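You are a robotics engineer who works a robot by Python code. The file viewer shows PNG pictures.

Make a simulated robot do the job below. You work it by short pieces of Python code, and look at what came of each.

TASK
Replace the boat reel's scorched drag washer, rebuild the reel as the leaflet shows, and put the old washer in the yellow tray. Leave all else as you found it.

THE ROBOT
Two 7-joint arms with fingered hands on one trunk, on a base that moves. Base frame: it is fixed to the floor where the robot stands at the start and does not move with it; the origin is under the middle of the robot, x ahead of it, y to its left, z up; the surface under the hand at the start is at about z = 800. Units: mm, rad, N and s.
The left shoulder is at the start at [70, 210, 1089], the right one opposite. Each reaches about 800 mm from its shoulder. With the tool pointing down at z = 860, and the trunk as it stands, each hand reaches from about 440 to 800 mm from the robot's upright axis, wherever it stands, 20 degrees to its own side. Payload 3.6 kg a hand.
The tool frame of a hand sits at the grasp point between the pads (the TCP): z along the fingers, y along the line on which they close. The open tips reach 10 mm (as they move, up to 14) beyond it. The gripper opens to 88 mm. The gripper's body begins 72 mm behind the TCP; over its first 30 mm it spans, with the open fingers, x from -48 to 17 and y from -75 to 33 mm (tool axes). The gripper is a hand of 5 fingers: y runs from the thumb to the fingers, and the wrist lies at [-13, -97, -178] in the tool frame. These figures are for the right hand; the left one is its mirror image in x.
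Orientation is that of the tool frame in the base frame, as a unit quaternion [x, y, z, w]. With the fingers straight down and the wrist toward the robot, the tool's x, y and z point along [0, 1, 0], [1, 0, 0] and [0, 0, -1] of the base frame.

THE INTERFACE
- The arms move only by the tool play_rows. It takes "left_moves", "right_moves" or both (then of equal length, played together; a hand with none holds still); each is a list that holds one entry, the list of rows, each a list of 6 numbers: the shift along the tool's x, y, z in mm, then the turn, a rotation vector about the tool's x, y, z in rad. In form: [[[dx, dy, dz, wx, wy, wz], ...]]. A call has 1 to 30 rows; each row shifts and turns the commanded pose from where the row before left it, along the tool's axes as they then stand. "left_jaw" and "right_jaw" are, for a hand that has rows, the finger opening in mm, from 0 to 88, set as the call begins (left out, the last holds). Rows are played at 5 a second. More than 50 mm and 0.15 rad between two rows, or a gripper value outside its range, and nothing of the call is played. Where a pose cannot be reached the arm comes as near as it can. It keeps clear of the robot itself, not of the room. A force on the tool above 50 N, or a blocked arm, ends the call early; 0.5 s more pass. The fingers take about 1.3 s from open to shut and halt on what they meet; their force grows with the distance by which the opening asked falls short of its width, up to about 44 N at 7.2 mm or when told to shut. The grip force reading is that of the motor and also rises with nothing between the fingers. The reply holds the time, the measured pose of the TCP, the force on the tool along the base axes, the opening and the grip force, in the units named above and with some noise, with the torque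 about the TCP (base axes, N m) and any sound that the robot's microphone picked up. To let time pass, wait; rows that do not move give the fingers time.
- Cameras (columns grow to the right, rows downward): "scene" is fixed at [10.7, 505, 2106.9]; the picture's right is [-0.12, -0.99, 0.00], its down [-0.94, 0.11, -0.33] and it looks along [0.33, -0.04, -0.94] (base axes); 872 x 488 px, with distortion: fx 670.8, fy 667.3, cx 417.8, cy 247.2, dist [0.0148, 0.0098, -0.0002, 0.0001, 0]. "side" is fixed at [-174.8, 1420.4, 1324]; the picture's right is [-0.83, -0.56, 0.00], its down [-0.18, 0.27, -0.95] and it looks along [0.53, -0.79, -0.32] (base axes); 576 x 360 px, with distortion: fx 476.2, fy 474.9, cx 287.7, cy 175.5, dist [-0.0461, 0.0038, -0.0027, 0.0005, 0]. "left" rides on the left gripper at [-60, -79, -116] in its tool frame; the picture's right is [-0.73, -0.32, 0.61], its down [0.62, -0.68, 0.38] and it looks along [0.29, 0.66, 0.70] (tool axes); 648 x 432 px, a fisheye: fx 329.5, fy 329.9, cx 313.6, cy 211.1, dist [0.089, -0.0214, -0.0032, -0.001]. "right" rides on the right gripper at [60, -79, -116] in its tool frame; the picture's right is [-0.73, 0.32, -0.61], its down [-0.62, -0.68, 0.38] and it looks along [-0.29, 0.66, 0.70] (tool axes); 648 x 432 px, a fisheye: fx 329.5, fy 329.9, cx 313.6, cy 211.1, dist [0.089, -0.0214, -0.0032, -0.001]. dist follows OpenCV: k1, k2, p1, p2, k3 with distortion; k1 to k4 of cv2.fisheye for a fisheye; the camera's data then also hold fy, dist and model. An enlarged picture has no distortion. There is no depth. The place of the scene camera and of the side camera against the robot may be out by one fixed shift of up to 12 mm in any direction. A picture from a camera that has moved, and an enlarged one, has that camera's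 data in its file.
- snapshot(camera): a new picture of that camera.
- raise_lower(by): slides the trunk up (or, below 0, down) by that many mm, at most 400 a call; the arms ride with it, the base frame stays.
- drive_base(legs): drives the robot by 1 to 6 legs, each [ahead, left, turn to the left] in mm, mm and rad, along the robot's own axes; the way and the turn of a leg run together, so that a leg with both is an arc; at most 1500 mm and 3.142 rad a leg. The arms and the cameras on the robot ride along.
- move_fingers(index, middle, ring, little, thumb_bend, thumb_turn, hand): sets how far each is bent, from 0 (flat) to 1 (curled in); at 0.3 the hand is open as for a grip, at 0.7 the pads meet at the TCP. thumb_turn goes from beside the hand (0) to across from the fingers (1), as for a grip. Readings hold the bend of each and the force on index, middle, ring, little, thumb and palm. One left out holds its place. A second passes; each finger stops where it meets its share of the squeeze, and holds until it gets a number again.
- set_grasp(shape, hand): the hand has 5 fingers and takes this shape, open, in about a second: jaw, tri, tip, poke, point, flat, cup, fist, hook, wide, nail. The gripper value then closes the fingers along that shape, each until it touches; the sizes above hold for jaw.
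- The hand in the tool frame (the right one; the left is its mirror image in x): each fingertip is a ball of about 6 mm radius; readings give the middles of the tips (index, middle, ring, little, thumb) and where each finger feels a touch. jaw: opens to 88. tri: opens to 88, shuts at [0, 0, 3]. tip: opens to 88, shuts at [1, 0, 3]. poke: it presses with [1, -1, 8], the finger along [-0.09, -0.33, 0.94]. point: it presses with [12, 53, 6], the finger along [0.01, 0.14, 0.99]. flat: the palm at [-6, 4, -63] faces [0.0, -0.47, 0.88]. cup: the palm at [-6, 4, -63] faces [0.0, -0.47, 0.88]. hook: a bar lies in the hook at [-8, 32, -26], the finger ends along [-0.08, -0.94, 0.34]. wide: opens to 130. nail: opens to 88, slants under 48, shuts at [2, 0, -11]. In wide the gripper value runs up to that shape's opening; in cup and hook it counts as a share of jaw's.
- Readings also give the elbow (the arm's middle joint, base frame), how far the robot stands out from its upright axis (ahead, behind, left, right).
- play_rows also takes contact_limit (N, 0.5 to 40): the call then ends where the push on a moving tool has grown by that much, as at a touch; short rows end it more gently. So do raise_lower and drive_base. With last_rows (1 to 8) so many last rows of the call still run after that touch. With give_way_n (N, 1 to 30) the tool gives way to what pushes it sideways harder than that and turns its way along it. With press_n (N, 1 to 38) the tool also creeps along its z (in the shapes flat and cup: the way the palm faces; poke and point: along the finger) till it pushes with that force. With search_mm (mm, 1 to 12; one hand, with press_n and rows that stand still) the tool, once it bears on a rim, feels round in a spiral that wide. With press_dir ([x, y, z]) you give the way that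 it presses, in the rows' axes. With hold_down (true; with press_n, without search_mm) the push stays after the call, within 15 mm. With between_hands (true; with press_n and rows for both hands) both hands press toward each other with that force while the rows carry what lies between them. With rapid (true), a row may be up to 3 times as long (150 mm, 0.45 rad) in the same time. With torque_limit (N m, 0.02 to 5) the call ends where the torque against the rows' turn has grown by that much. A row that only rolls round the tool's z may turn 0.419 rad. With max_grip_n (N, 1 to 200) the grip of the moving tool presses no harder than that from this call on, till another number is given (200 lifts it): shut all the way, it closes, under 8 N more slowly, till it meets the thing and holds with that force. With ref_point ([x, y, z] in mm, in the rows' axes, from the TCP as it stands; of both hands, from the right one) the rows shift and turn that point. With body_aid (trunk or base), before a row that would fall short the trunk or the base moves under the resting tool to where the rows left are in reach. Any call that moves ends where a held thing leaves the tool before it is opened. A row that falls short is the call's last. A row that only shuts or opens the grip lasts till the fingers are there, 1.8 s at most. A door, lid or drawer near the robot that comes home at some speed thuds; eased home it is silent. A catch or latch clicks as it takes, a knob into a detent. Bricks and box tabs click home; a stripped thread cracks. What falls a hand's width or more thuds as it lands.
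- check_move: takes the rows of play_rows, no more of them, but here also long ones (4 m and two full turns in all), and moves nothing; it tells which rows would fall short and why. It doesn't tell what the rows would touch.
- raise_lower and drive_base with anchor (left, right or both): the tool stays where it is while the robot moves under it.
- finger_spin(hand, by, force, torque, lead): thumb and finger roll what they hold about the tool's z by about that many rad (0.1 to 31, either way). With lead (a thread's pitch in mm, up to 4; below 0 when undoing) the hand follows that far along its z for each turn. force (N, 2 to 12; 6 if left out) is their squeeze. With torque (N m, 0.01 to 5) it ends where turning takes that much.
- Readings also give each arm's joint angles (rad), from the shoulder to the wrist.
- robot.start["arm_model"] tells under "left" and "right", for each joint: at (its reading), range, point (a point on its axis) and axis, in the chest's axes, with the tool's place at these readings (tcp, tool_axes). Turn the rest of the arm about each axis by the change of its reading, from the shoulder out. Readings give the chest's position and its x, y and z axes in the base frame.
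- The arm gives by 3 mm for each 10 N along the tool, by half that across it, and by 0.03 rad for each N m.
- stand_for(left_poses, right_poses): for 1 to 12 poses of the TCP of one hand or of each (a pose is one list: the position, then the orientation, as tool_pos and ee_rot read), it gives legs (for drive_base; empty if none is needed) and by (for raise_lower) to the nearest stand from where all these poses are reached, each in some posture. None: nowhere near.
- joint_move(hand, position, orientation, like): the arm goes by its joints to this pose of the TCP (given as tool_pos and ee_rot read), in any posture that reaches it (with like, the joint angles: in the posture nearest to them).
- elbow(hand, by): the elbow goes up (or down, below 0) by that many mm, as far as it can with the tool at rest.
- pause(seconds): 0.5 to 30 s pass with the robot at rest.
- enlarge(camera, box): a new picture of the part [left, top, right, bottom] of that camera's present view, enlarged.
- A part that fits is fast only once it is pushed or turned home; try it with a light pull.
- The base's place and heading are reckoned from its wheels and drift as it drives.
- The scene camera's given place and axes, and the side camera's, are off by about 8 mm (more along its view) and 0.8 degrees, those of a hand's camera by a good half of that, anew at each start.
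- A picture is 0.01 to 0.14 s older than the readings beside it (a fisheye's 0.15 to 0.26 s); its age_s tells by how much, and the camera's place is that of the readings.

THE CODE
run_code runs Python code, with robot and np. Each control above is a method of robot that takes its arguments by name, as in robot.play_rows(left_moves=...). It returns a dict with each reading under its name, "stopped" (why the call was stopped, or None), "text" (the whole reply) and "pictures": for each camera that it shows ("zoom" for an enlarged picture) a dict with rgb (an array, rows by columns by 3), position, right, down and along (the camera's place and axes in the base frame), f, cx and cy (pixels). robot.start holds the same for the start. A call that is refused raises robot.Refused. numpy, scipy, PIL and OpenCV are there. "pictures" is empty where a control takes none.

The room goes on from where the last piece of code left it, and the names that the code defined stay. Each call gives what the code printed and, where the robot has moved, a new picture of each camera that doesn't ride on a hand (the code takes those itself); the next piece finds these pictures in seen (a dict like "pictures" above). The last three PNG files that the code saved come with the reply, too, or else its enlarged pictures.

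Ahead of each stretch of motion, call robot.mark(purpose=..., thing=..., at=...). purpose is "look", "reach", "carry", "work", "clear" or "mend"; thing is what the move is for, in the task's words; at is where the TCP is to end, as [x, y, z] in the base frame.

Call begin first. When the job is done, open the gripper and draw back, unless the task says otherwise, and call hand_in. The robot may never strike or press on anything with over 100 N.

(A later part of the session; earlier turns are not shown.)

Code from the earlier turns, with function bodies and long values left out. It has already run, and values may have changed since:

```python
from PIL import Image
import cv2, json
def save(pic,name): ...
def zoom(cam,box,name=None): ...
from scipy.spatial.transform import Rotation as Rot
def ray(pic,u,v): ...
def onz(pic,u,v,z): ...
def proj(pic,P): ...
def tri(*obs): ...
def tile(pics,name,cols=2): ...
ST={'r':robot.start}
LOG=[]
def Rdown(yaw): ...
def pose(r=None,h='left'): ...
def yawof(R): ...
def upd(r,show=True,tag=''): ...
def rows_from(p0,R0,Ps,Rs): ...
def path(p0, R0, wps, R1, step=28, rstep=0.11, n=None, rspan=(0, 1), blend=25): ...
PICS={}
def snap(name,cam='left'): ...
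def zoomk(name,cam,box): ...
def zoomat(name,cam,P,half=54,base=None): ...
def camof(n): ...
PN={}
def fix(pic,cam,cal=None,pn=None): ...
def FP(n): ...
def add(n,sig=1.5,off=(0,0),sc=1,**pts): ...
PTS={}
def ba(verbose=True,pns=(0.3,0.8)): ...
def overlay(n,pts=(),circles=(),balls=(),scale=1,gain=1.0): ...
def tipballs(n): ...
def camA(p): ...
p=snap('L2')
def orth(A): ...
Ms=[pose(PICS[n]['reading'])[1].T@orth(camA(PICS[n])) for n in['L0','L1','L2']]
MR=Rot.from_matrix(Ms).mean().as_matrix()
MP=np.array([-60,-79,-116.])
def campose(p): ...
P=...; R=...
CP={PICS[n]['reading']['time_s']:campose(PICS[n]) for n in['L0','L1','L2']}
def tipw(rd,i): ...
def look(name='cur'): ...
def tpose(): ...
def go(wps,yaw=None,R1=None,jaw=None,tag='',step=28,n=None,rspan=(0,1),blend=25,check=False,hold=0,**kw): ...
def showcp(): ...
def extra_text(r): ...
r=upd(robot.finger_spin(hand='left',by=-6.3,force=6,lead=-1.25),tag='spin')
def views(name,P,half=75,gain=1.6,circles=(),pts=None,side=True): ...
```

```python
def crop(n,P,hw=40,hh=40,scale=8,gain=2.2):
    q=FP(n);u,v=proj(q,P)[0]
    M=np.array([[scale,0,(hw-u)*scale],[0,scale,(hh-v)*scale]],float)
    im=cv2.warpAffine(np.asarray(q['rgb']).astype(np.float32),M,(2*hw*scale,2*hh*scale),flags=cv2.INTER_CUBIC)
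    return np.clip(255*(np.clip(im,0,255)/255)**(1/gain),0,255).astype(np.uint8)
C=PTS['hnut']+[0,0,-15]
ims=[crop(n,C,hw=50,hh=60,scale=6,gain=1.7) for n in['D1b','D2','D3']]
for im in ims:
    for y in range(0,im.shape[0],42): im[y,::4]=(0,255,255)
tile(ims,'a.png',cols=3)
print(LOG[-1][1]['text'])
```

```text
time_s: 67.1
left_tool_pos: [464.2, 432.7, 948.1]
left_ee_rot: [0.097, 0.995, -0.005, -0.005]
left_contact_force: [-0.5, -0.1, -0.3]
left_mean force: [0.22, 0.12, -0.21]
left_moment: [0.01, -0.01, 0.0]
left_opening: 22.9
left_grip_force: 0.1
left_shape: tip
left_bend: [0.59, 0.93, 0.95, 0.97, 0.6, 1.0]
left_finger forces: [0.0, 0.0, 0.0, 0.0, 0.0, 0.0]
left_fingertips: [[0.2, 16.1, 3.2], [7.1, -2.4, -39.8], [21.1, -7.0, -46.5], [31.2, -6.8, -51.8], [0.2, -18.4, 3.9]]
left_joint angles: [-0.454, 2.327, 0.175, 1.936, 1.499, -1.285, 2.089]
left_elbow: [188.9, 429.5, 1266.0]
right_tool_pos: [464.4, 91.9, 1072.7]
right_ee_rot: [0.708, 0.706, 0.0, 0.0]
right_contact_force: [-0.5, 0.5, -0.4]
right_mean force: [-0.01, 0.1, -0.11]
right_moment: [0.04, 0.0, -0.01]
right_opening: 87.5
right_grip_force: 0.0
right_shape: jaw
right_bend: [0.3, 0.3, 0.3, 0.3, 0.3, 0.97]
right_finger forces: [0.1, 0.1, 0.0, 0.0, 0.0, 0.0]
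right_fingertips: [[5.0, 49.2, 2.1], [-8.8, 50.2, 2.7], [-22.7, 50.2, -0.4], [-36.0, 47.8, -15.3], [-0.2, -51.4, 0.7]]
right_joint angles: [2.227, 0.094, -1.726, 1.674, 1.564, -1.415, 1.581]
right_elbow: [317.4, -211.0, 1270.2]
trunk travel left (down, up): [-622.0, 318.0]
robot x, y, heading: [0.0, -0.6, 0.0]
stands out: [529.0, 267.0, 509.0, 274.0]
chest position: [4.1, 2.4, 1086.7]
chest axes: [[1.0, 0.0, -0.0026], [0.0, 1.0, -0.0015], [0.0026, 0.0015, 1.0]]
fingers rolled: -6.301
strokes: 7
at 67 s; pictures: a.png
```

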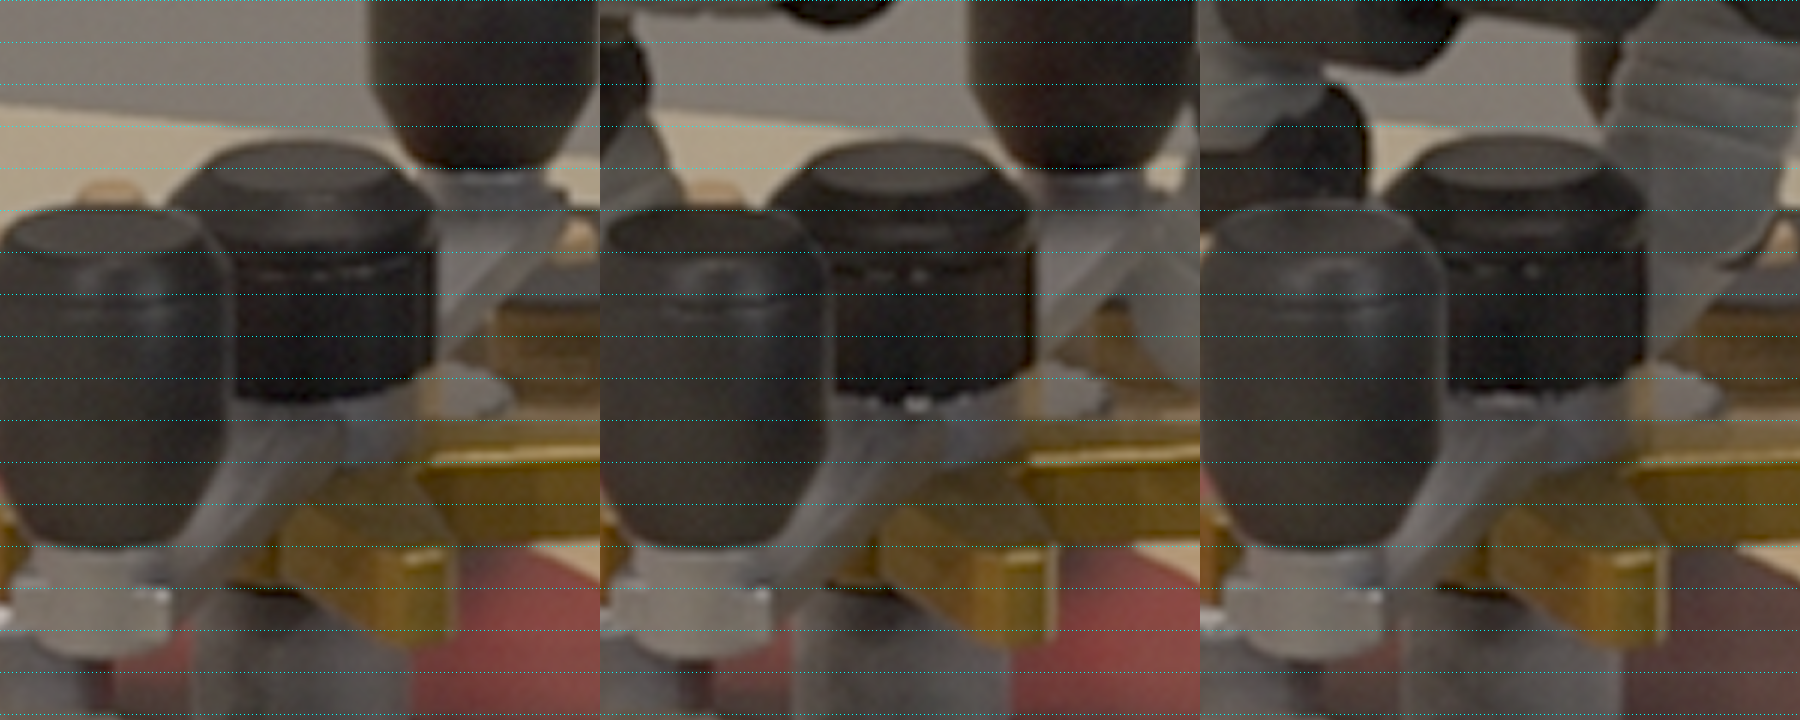

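```python
save(PICS['L3'],'b.png')
b=PICS['L3']
for k in ['rtab','cFR','pinR','pinL','ltab','farnut','rknob']: print(k,proj(FP('L3'),PTS[k]))
zoomat('L3b','left',PTS['rtab'],half=54,base=b)
zoomat('L3c','left',PTS['cFR'],half=54,base=b)
zoomat('L3d','left',PTS['farnut'],half=54,base=b)
zoomat('L3e','left',PTS['pinL'],half=54,base=b)
tile([overlay(n,pts=list(PTS.values()),gain=1.4) for n in['L3b','L3c','L3d','L3e']],'a.png')
```

```text
rtab [[523.81 329.8 ]]
cFR [[540.55 252.1 ]]
pinR [[404.47 353.09]]
pinL [[380.4  335.47]]
ltab [[367.35 245.24]]
farnut [[410.48 165.48]]
rknob [[375.78 318.55]]
at 67 s; pictures: b.png, a.png
```

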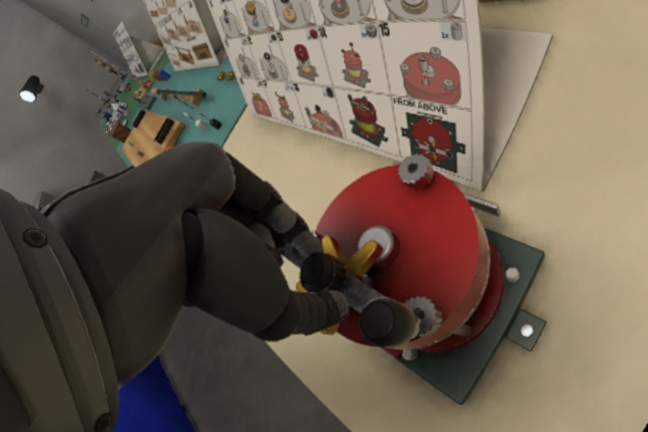

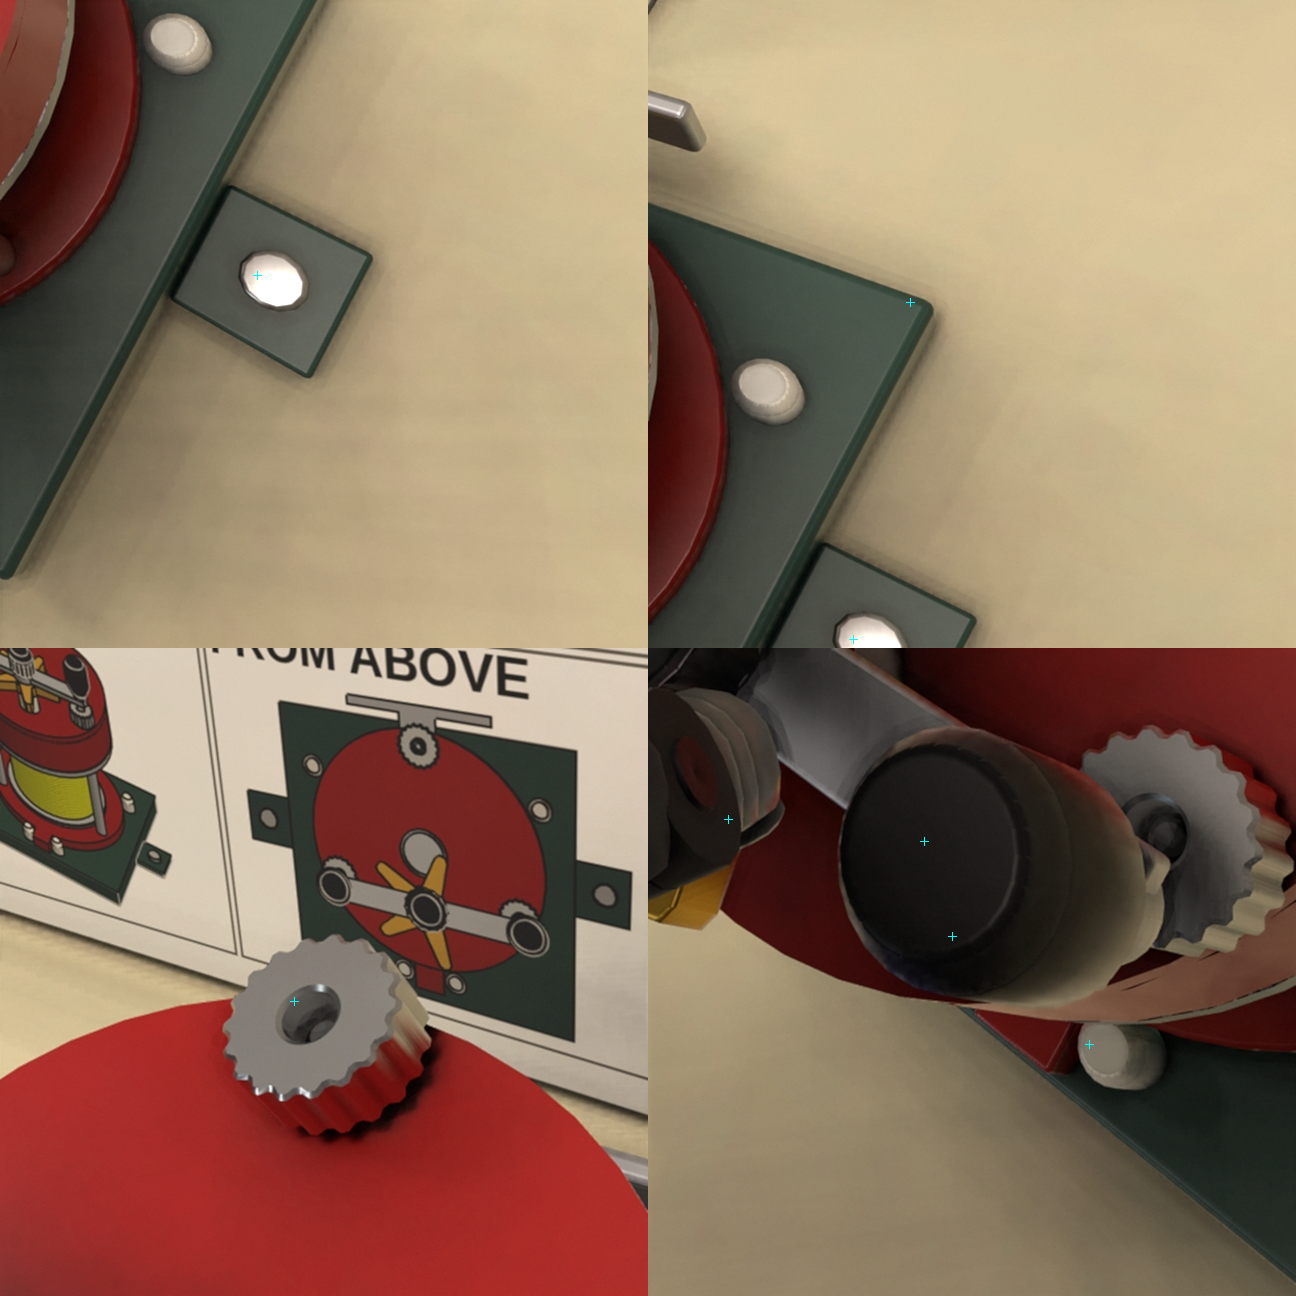

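```python
add('L3b',rtab=(273,279));add('L3c',sig=3,off=(648,0),cFR=(929,306));add('L3e',off=(648,648),pinR=(1104,1049))
add('L3d',off=(0,648),farnut2=(308,1014));add('L3a',sc=1.5,hnut2=(442,455))
add('D3',sig=.7,sc=3,off=(594,0),hnut2=(1421,523))
PTS['hnut2']=PTS['hnut'].copy()
ba()
print(onz(FP('L3d'),308,1014-648,PTS['farnut'][2]), onz(FP('L3e'),930-648,851-648,PTS['rknob'][2]))
print('pn',PN)
```

```text
cost 34.8 n 114
left [-0.35 -0.27 -4.95  5.12 -3.62  0.24] +- [0.42 0.45 0.79 2.14 2.02 2.89]
side [ 5.75  7.94 -8.72 10.26  0.88  5.83] +- [6.16 5.7  5.41 4.63 4.95 2.66]
scene [ -2.54  10.34  -7.05  10.75 -15.15   3.96] +- [5.51 6.11 5.   4.65 4.22 3.61]
right [ 1.96 -0.73 -3.05  1.28  1.04  2.9 ] +- [2.24 2.09 2.22 4.52 4.63 4.55]
cFR [559.3  394.63 812.57] +- [0.76 0.59 1.07]
cNL [404.19 485.21 812.58] +- [0.55 0.68 1.04]
farnut [534.2  455.19 921.43] +- [0.45 0.44 0.6 ]
hnut [463.69 435.06 952.86] +- [0.29 0.32 0.45]
hnut2 [462.97 434.55 953.07] +- [0.38 0.5  0.47]
lknob [450.75 479.71 961.86] +- [0.4  0.41 0.47]
lnut [457.75 478.4  921.43] +- [0.87 1.27 0.67]
ltab [467.66 517.22 808.36] +- [0.64 0.7  1.05]
pg0 [671.48 205.53 824.2 ] +- [2.15 1.25 2.23]
pg1 [685.04 157.85 824.18] +- [2.29 1.46 2.24]
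pg2 [698.89 109.8  824.19] +- [2.43 1.69 2.24]
pg3 [627.47 192.66 824.19] +- [1.95 1.24 2.23]
pg4 [641.25 145.01 824.2 ] +- [2.08 1.46 2.23]
pg5 [655.09  96.83 824.22] +- [2.23 1.71 2.23]
pinL [428.57 438.39 823.28] +- [0.39 0.43 0.87]
pinR [435.39 414.08 823.26] +- [0.39 0.4  0.87]
rknob [476.64 390.28 961.73] +- [0.36 0.37 0.47]
rtab [510.01 366.86 808.35] +- [0.55 0.49 1.06]
big: [('L1d', 'cNL', [4.1, 0.7]), ('zl', 'cNL', [-4.9, 1.9]), ('L1f', 'tip4', [-5.1, 5.8]), ('L2a', 'tip0', [5.5, 0.9])]
[533.03 454.19 921.43] [475.75 390.39 961.73]
pn {0.0: array([ 0.08,  0.07, -0.03,  0.15, -0.21, -0.07]), 3.8: array([-0.02, -0.1 , -0.24,  0.24,  0.77,  0.02]), 5.8: array([ 0.17, -0.38,  0.09, -0.75, -0.66,  0.06]), 67.1: array([-0.21,  0.43,  0.14,  0.29,  0.22,  0.05])}
at 67 s; pictures: none, as the robot has not moved
```

```python
def roll(yaw,P=None,dz=0,rate=0.25,jaw=None,tag='roll',hold=0,check=False,level=True,**kw):
    p0,R0=tpose();y0=yawof(R0);d=np.radians(yaw)-y0
    n=int(max(2,np.ceil(abs(d)/rate*1.2)))
    v=np.minimum(1,np.minimum(np.arange(n)+0.7,n-np.arange(n)-0.3)/2);w=v/v.sum()
    P=p0+[0,0,dz] if P is None else np.array(P,float)
    rows=[];R=R0.copy()
    tilt=Rot.from_matrix(R0.T@Rdown(y0)).as_rotvec()
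    for i,x in enumerate(w):
        rv=np.array([0,0,-d*x])
        if i==0 and level and abs(d*x)<0.14: rv=rv+tilt*[1,1,0]
        rows.append([*map(float,R.T@((P-p0)*x)),*map(float,rv)]);R=R@Rot.from_rotvec(rv).as_matrix()
    rows+=[[0.]*6]*hold
    if check: return robot.check_move(left_moves=[rows])['text'].split('\n')[0]
    if jaw is not None: kw['left_jaw']=jaw
    r=upd(robot.play_rows(left_moves=[rows],**kw),tag=tag);showcp();return r
def grip(jaw=0,F=None,n=1,tag='grip',**kw):
    if F is not None: kw['max_grip_n']=F
    r=upd(robot.play_rows(left_moves=[[[0.]*6]*n],left_jaw=jaw,**kw),tag=tag);showcp();return r
for y in[-30,-50,-65]: print(y,roll(y,P=[463,434.55,946.5],check=True))
robot.mark(purpose='work',thing='handle nut',at=[463,434.55,946.5])
r=roll(-45,P=[463,434.55,946.5],jaw=29,rate=0.3,tag='back',hold=2)
print(r['left_joint angles'])
views('L4',PTS['hnut']+[0,0,-8],pts=[PTS['hnut2']])
save(PICS['L4'],'b.png')
```

```text
-30 every row is in reach
-50 every row is in reach
-65 every row is in reach
[back] t=69.6 stop=None pos=[463.3 434.6 945.9] yaw=-44.8 zax=[  -0.31   -4.46 -999.99] F=[0.0, -0.6, 0.6] M=[0.02, -0.01, -0.01] open=28.7 grip=0.0 ff=[0.0, 0.1, 0.1, 0.0, 0.0, 0.1]
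    cam-pose [462.47 434.38 947.01] yaw -45.01 z [ 1.62 -3.97]
[-0.208, 1.716, 0.187, 1.655, 2.161, -1.045, -0.805]
at 70 s; pictures: scene, side, a.png, b.png
```

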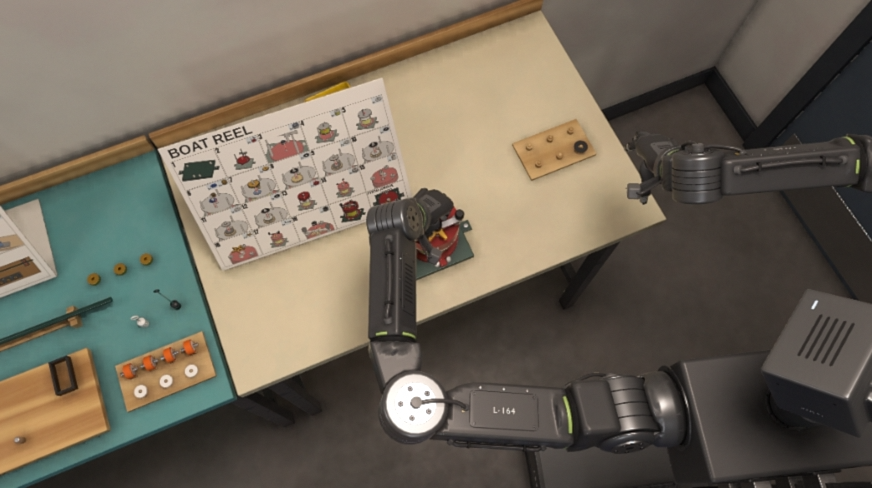

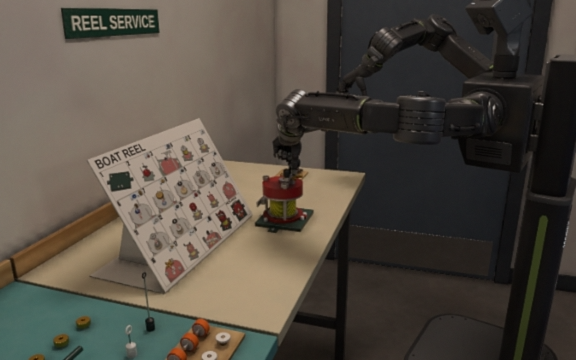

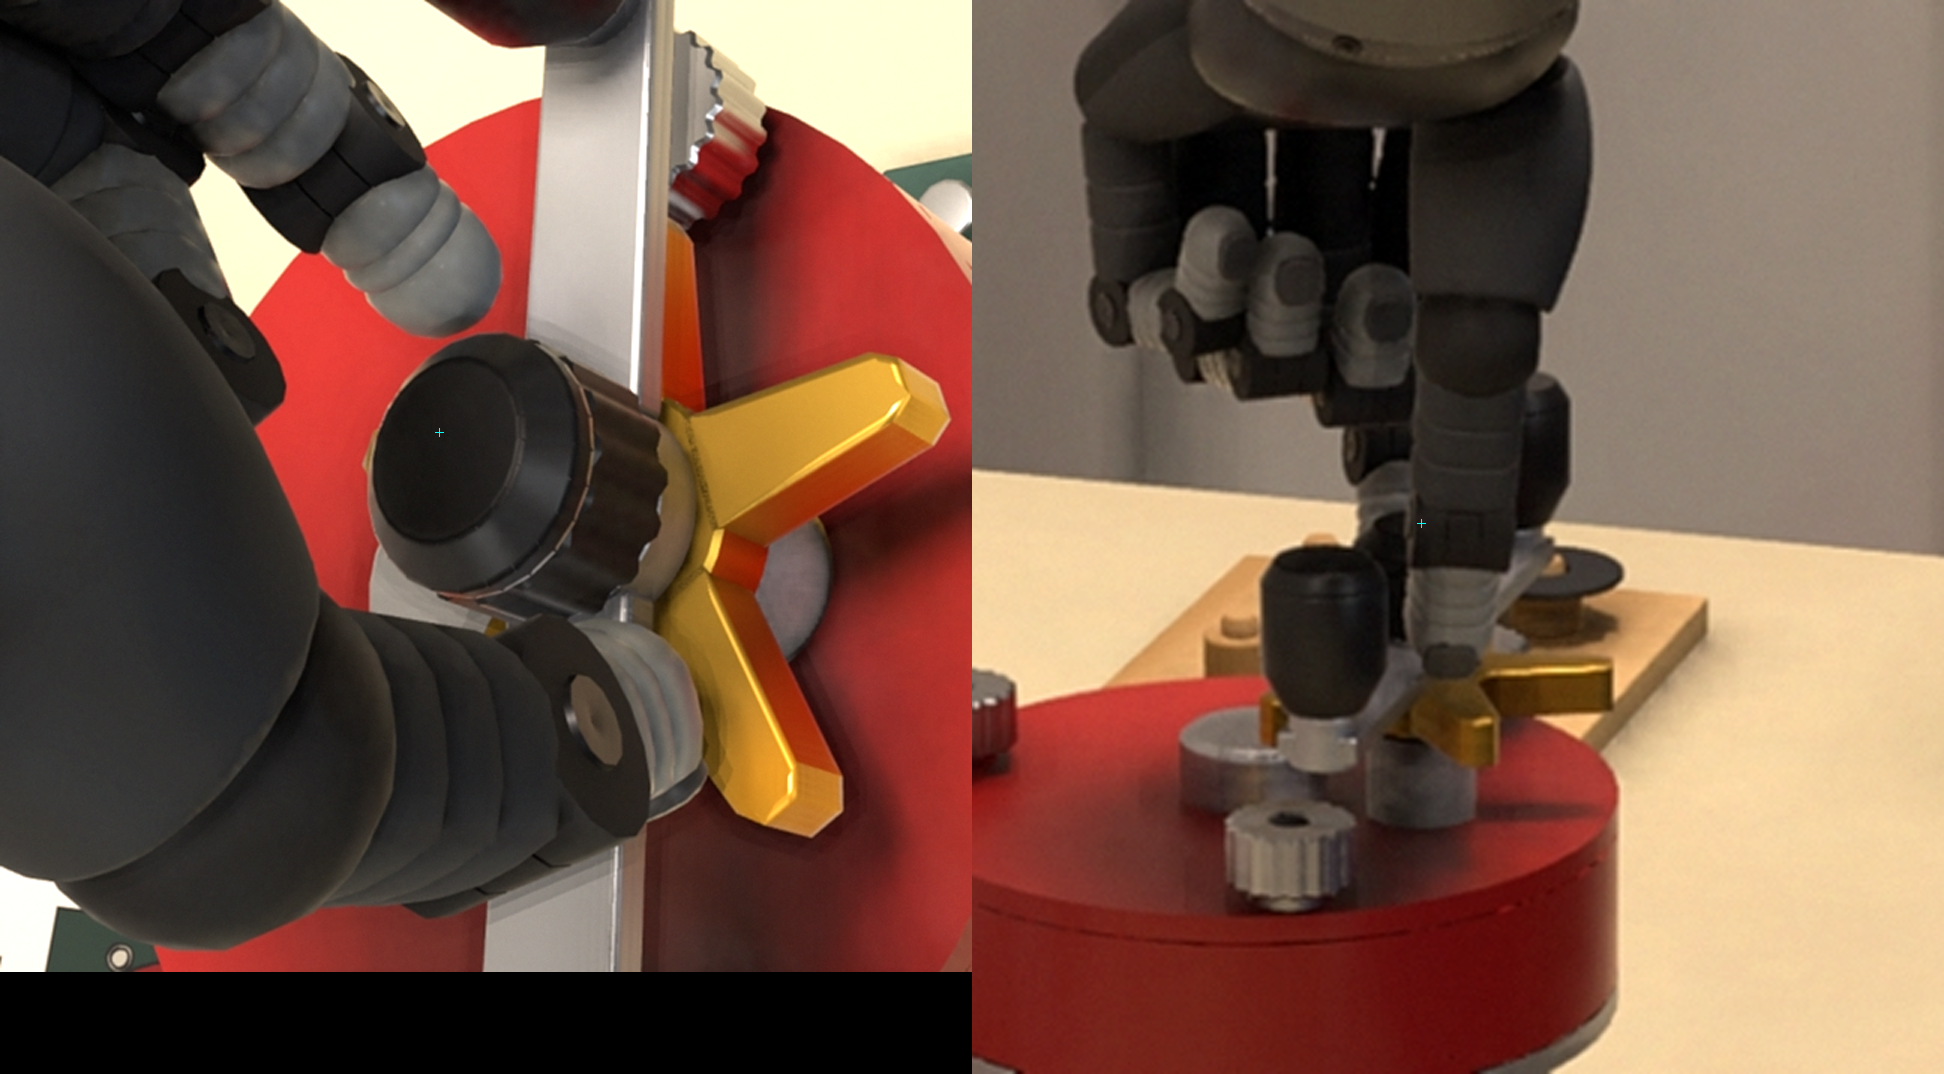

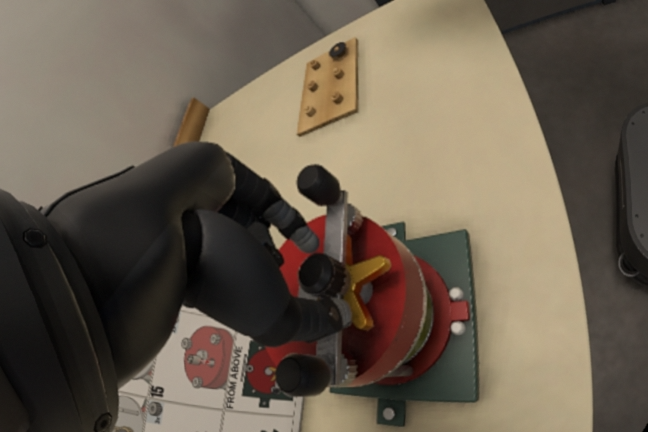

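```python
b=PICS['L4']
zoomat('L4b','left',(PTS['pinR']+PTS['pinL'])/2,half=54,base=b)
zoomat('L4c','left',PTS['ltab'],half=54,base=b)
zoomat('L4d','left',(PTS['pg1']+PTS['pg4'])/2,half=54,base=b)
zoomat('L4e','left',PTS['cNL'],half=54,base=b)
tile([overlay(n,pts=list(PTS.values()),gain=1.4) for n in['L4b','L4c','L4d','L4e']],'a.png')
```

```text
at 70 s; pictures: a.png
```

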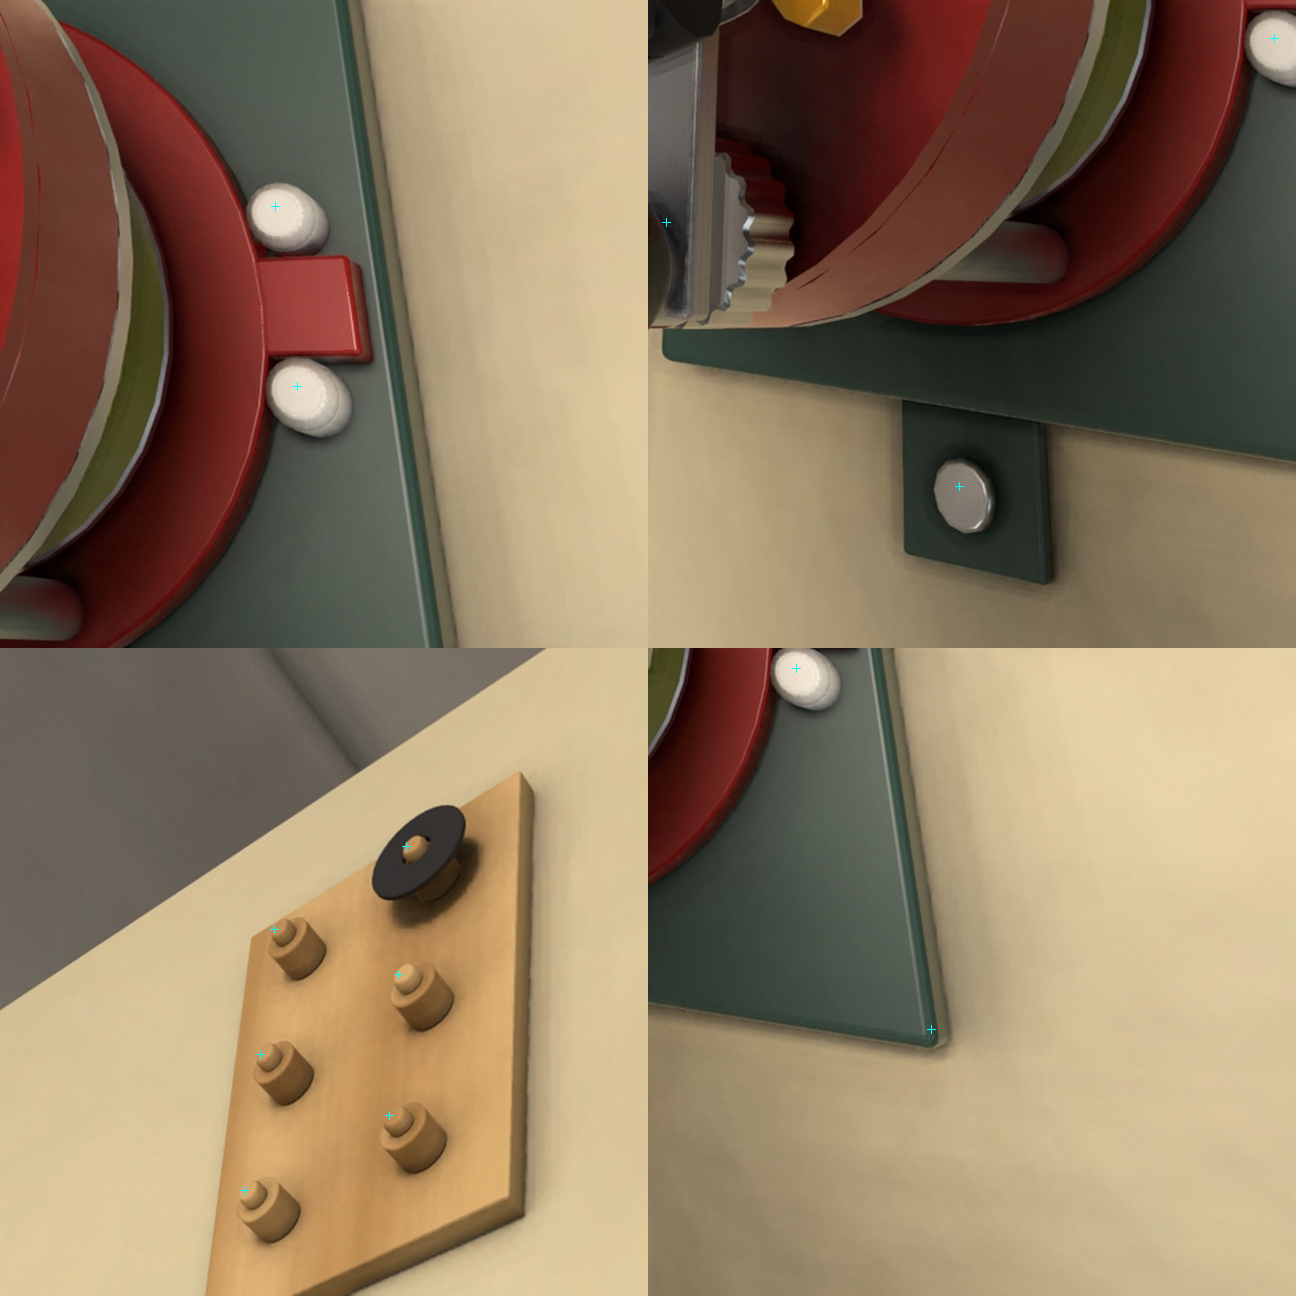

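```python
add('L4b',pinR=(278,213),pinL=(300,393));add('L4c',off=(648,0),ltab=(961,495));add('L4e',sig=3,off=(648,648),cNL=(933,1043))
add('L4d',off=(0,648),pg2=(281,929),pg1=(267,1053),pg0=(251,1190),pg5=(413,845),pg4=(405,974),pg3=(396,1116))
add('L4a',sc=1.5,hnut2=(447,448))
ba(pns=(0.4,1.0))
print('pn',PN)
r=grip(0,F=14)
look('L5');zoomat('L5a','left',PTS['hnut2']+[0,0,-8],half=54)
r=roll(-5,rate=0.15,tag='turn',level=False,hold=2);print(r.get('left_mean force'),extra_text(r))
look('L6');zoomat('L6a','left',PTS['hnut2']+[0,0,-8],half=54)
tile([overlay(n,gain=2.5,scale=1.4) for n in['L5a','L6a']],'a.png')
```

```text
cost 40.5 n 136
left [-0.27 -0.38 -5.07  4.57 -4.84  0.49] +- [0.36 0.43 0.77 2.17 1.91 2.6 ]
side [ 4.86  9.42 -9.3  11.26  1.47  6.6 ] +- [6.   5.58 5.44 4.52 4.82 2.49]
scene [ -0.32   8.58  -7.15   9.22 -17.31   5.84] +- [5.32 5.61 5.   4.21 4.02 3.57]
right [ 1.17 -0.82 -3.29  1.12 -0.09  3.37] +- [2.15 2.07 2.15 4.48 4.5  4.5 ]
cFR [559.16 395.02 812.56] +- [0.73 0.58 1.06]
cNL [403.98 486.19 812.57] +- [0.49 0.55 1.03]
farnut [534.17 455.51 921.38] +- [0.47 0.44 0.59]
hnut [463.67 435.36 952.71] +- [0.3  0.32 0.46]
hnut2 [462.69 435.15 952.82] +- [0.33 0.34 0.46]
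lknob [450.74 480.06 961.7 ] +- [0.4  0.41 0.48]
lnut [457.54 479.04 921.38] +- [0.88 1.27 0.66]
ltab [467.43 518.02 808.39] +- [0.51 0.56 1.01]
pg0 [669.94 206.38 825.02] +- [1.55 1.1  1.45]
pg1 [683.36 158.85 825.03] +- [1.7  1.25 1.46]
pg2 [697.15 111.05 825.01] +- [1.86 1.42 1.46]
pg3 [626.08 193.66 824.98] +- [1.43 1.08 1.45]
pg4 [639.73 146.12 825.03] +- [1.58 1.24 1.45]
pg5 [653.51  98.13 825.05] +- [1.74 1.42 1.46]
pinL [428.47 438.77 823.27] +- [0.34 0.37 0.85]
pinR [435.28 414.45 823.28] +- [0.33 0.35 0.84]
rknob [476.59 390.5  961.58] +- [0.36 0.37 0.47]
rtab [509.86 367.24 808.37] +- [0.51 0.47 1.01]
big: [('zl', 'cNL', [-5.8, 2.7]), ('L1f', 'tip4', [-4.3, 5.6]), ('L2a', 'tip0', [6.6, 0.9])]
pn {0.0: array([-0.01,  0.03, -0.18,  0.56,  0.34, -0.7 ]), 3.8: array([-0.04, -0.  , -0.35,  0.36,  1.17, -0.8 ]), 5.8: array([ 0.09, -0.24, -0.01, -0.78, -0.82, -0.04]), 67.1: array([-0.23,  0.71,  0.17,  0.45,  0.04,  0.08]), 69.6: array([ 0.24, -0.39,  0.31, -0.72, -0.23,  2.11])}
[grip] t=71.3 stop=None pos=[463.  434.7 945.6] yaw=-44.8 zax=[  -0.31   -4.46 -999.99] F=[-0.1, 0.6, 1.2] M=[-0.02, 0.0, 0.01] open=15.1 grip=13.7 ff=[11.9, 0.0, 0.0, 0.0, 12.5, 0.0]
    cam-pose [462.24 434.6  946.69] yaw -44.99 z [ 0.47 -3.24]
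[turn] t=73.0 stop=None pos=[463.3 434.4 945.7] yaw=-5.0 zax=[    0.     0. -1000.] F=[-0.3, -1.4, 0.4] M=[0.0, 0.02, -0.02] open=15.3 grip=13.9 ff=[13.0, 0.0, 0.0, 0.0, 13.2, 0.0]
    cam-pose [462.79 433.4  947.11] yaw -5.08 z [-1.85 -0.59]
[0.21, -1.05, 0.44] []
at 73 s; pictures: scene, side, a.png
```

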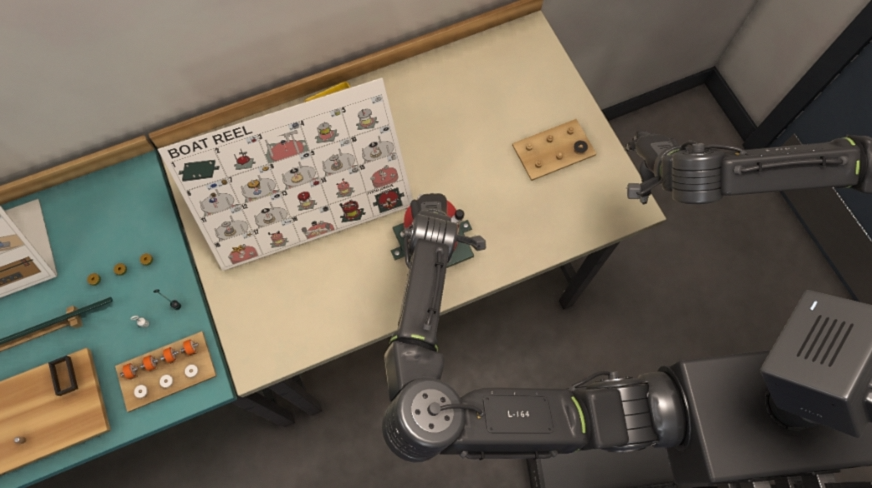

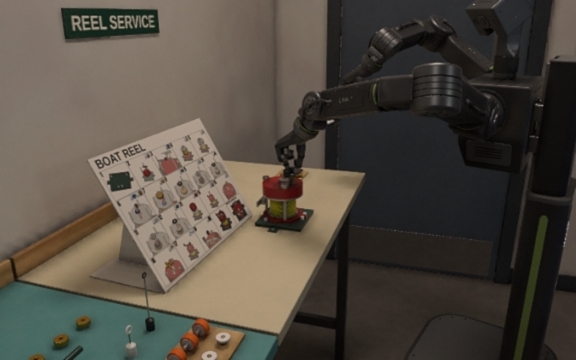

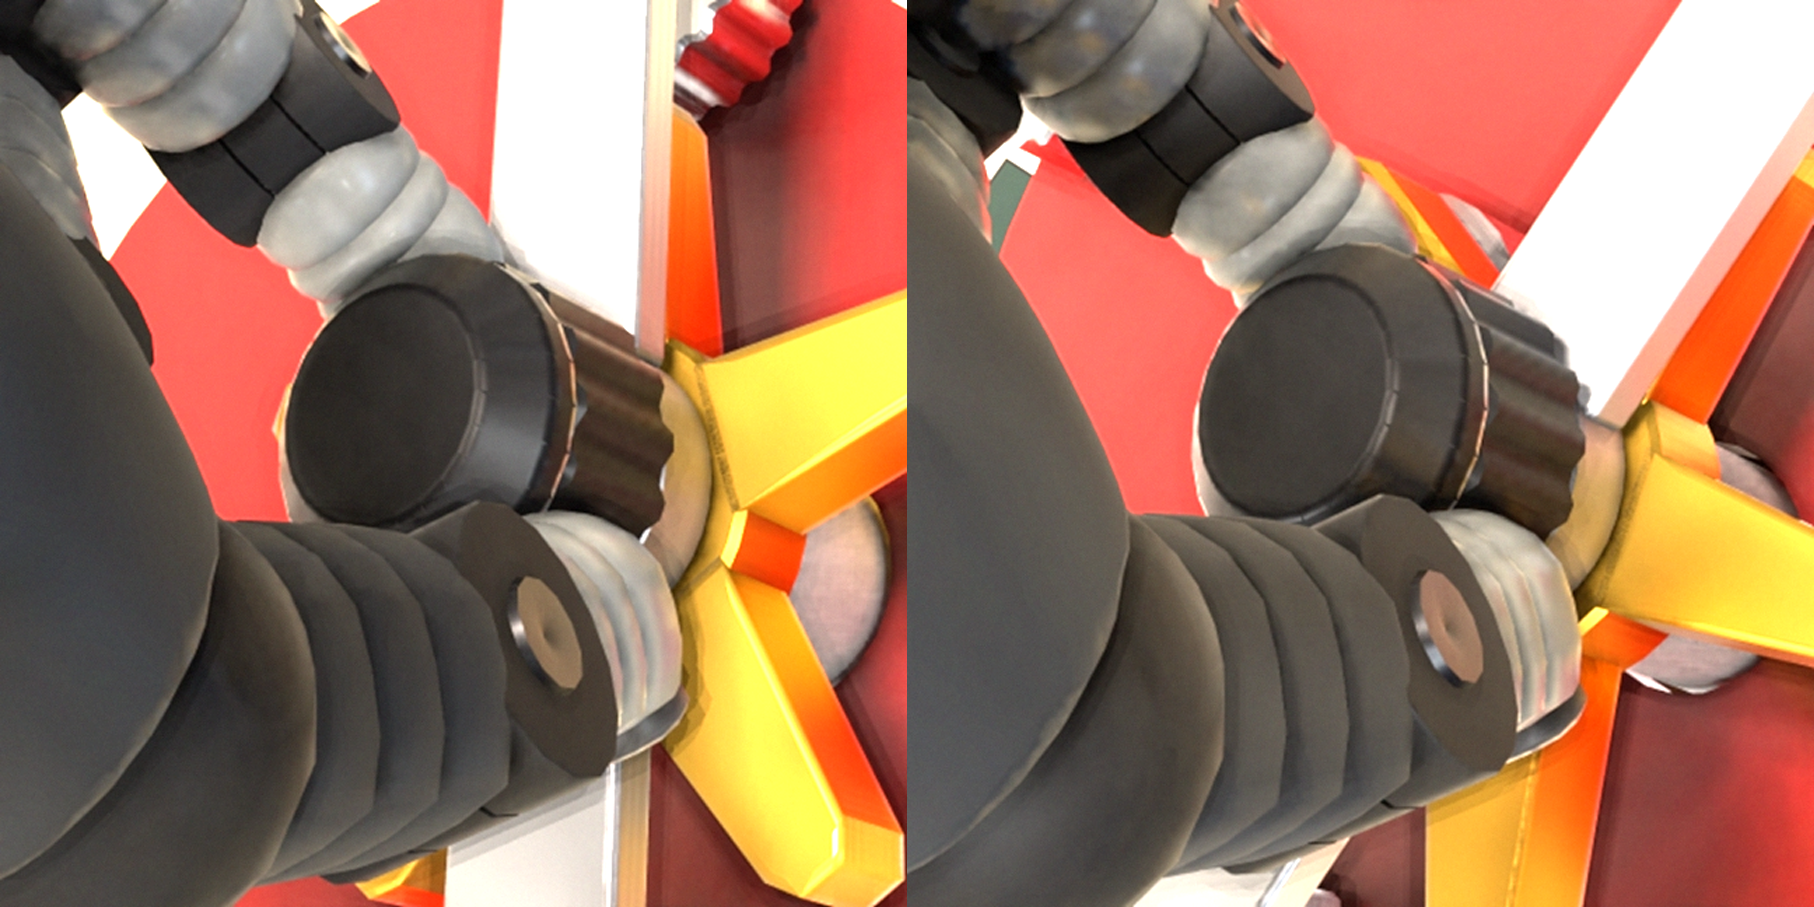

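```python
r=roll(80,dz=0.3,rate=0.22,tag='turn',level=False,hold=2);print(r.get('left_mean force'),extra_text(r))
look('L7');zoomat('D7','side',PTS['hnut'],half=48)
ims=[crop(n,C,hw=50,hh=60,scale=6,gain=1.7) for n in['D2','D3','D7']]
for im in ims:
    for y in range(0,im.shape[0],42): im[y,::4]=(0,255,255)
tile(ims,'a.png',cols=3)
zoomat('L7a','left',PTS['hnut2']+[0,0,-8],half=54)
tile([overlay(n,gain=2.5,scale=1.4) for n in['L6a','L7a']],'b.png')
```

```text
[turn] t=75.3 stop=None pos=[463.1 434.5 945.7] yaw=79.9 zax=[  -2.34   -3.81 -999.99] F=[0.2, -0.1, 0.4] M=[0.01, 0.01, -0.04] open=15.5 grip=14.4 ff=[13.1, 0.0, 0.0, 0.0, 13.3, 0.1]
    cam-pose [463.44 434.02 946.69] yaw 79.90 z [-1.29 -4.15]
[-0.3, -0.49, -0.05] []
at 75 s; pictures: scene, side, a.png, b.png
```

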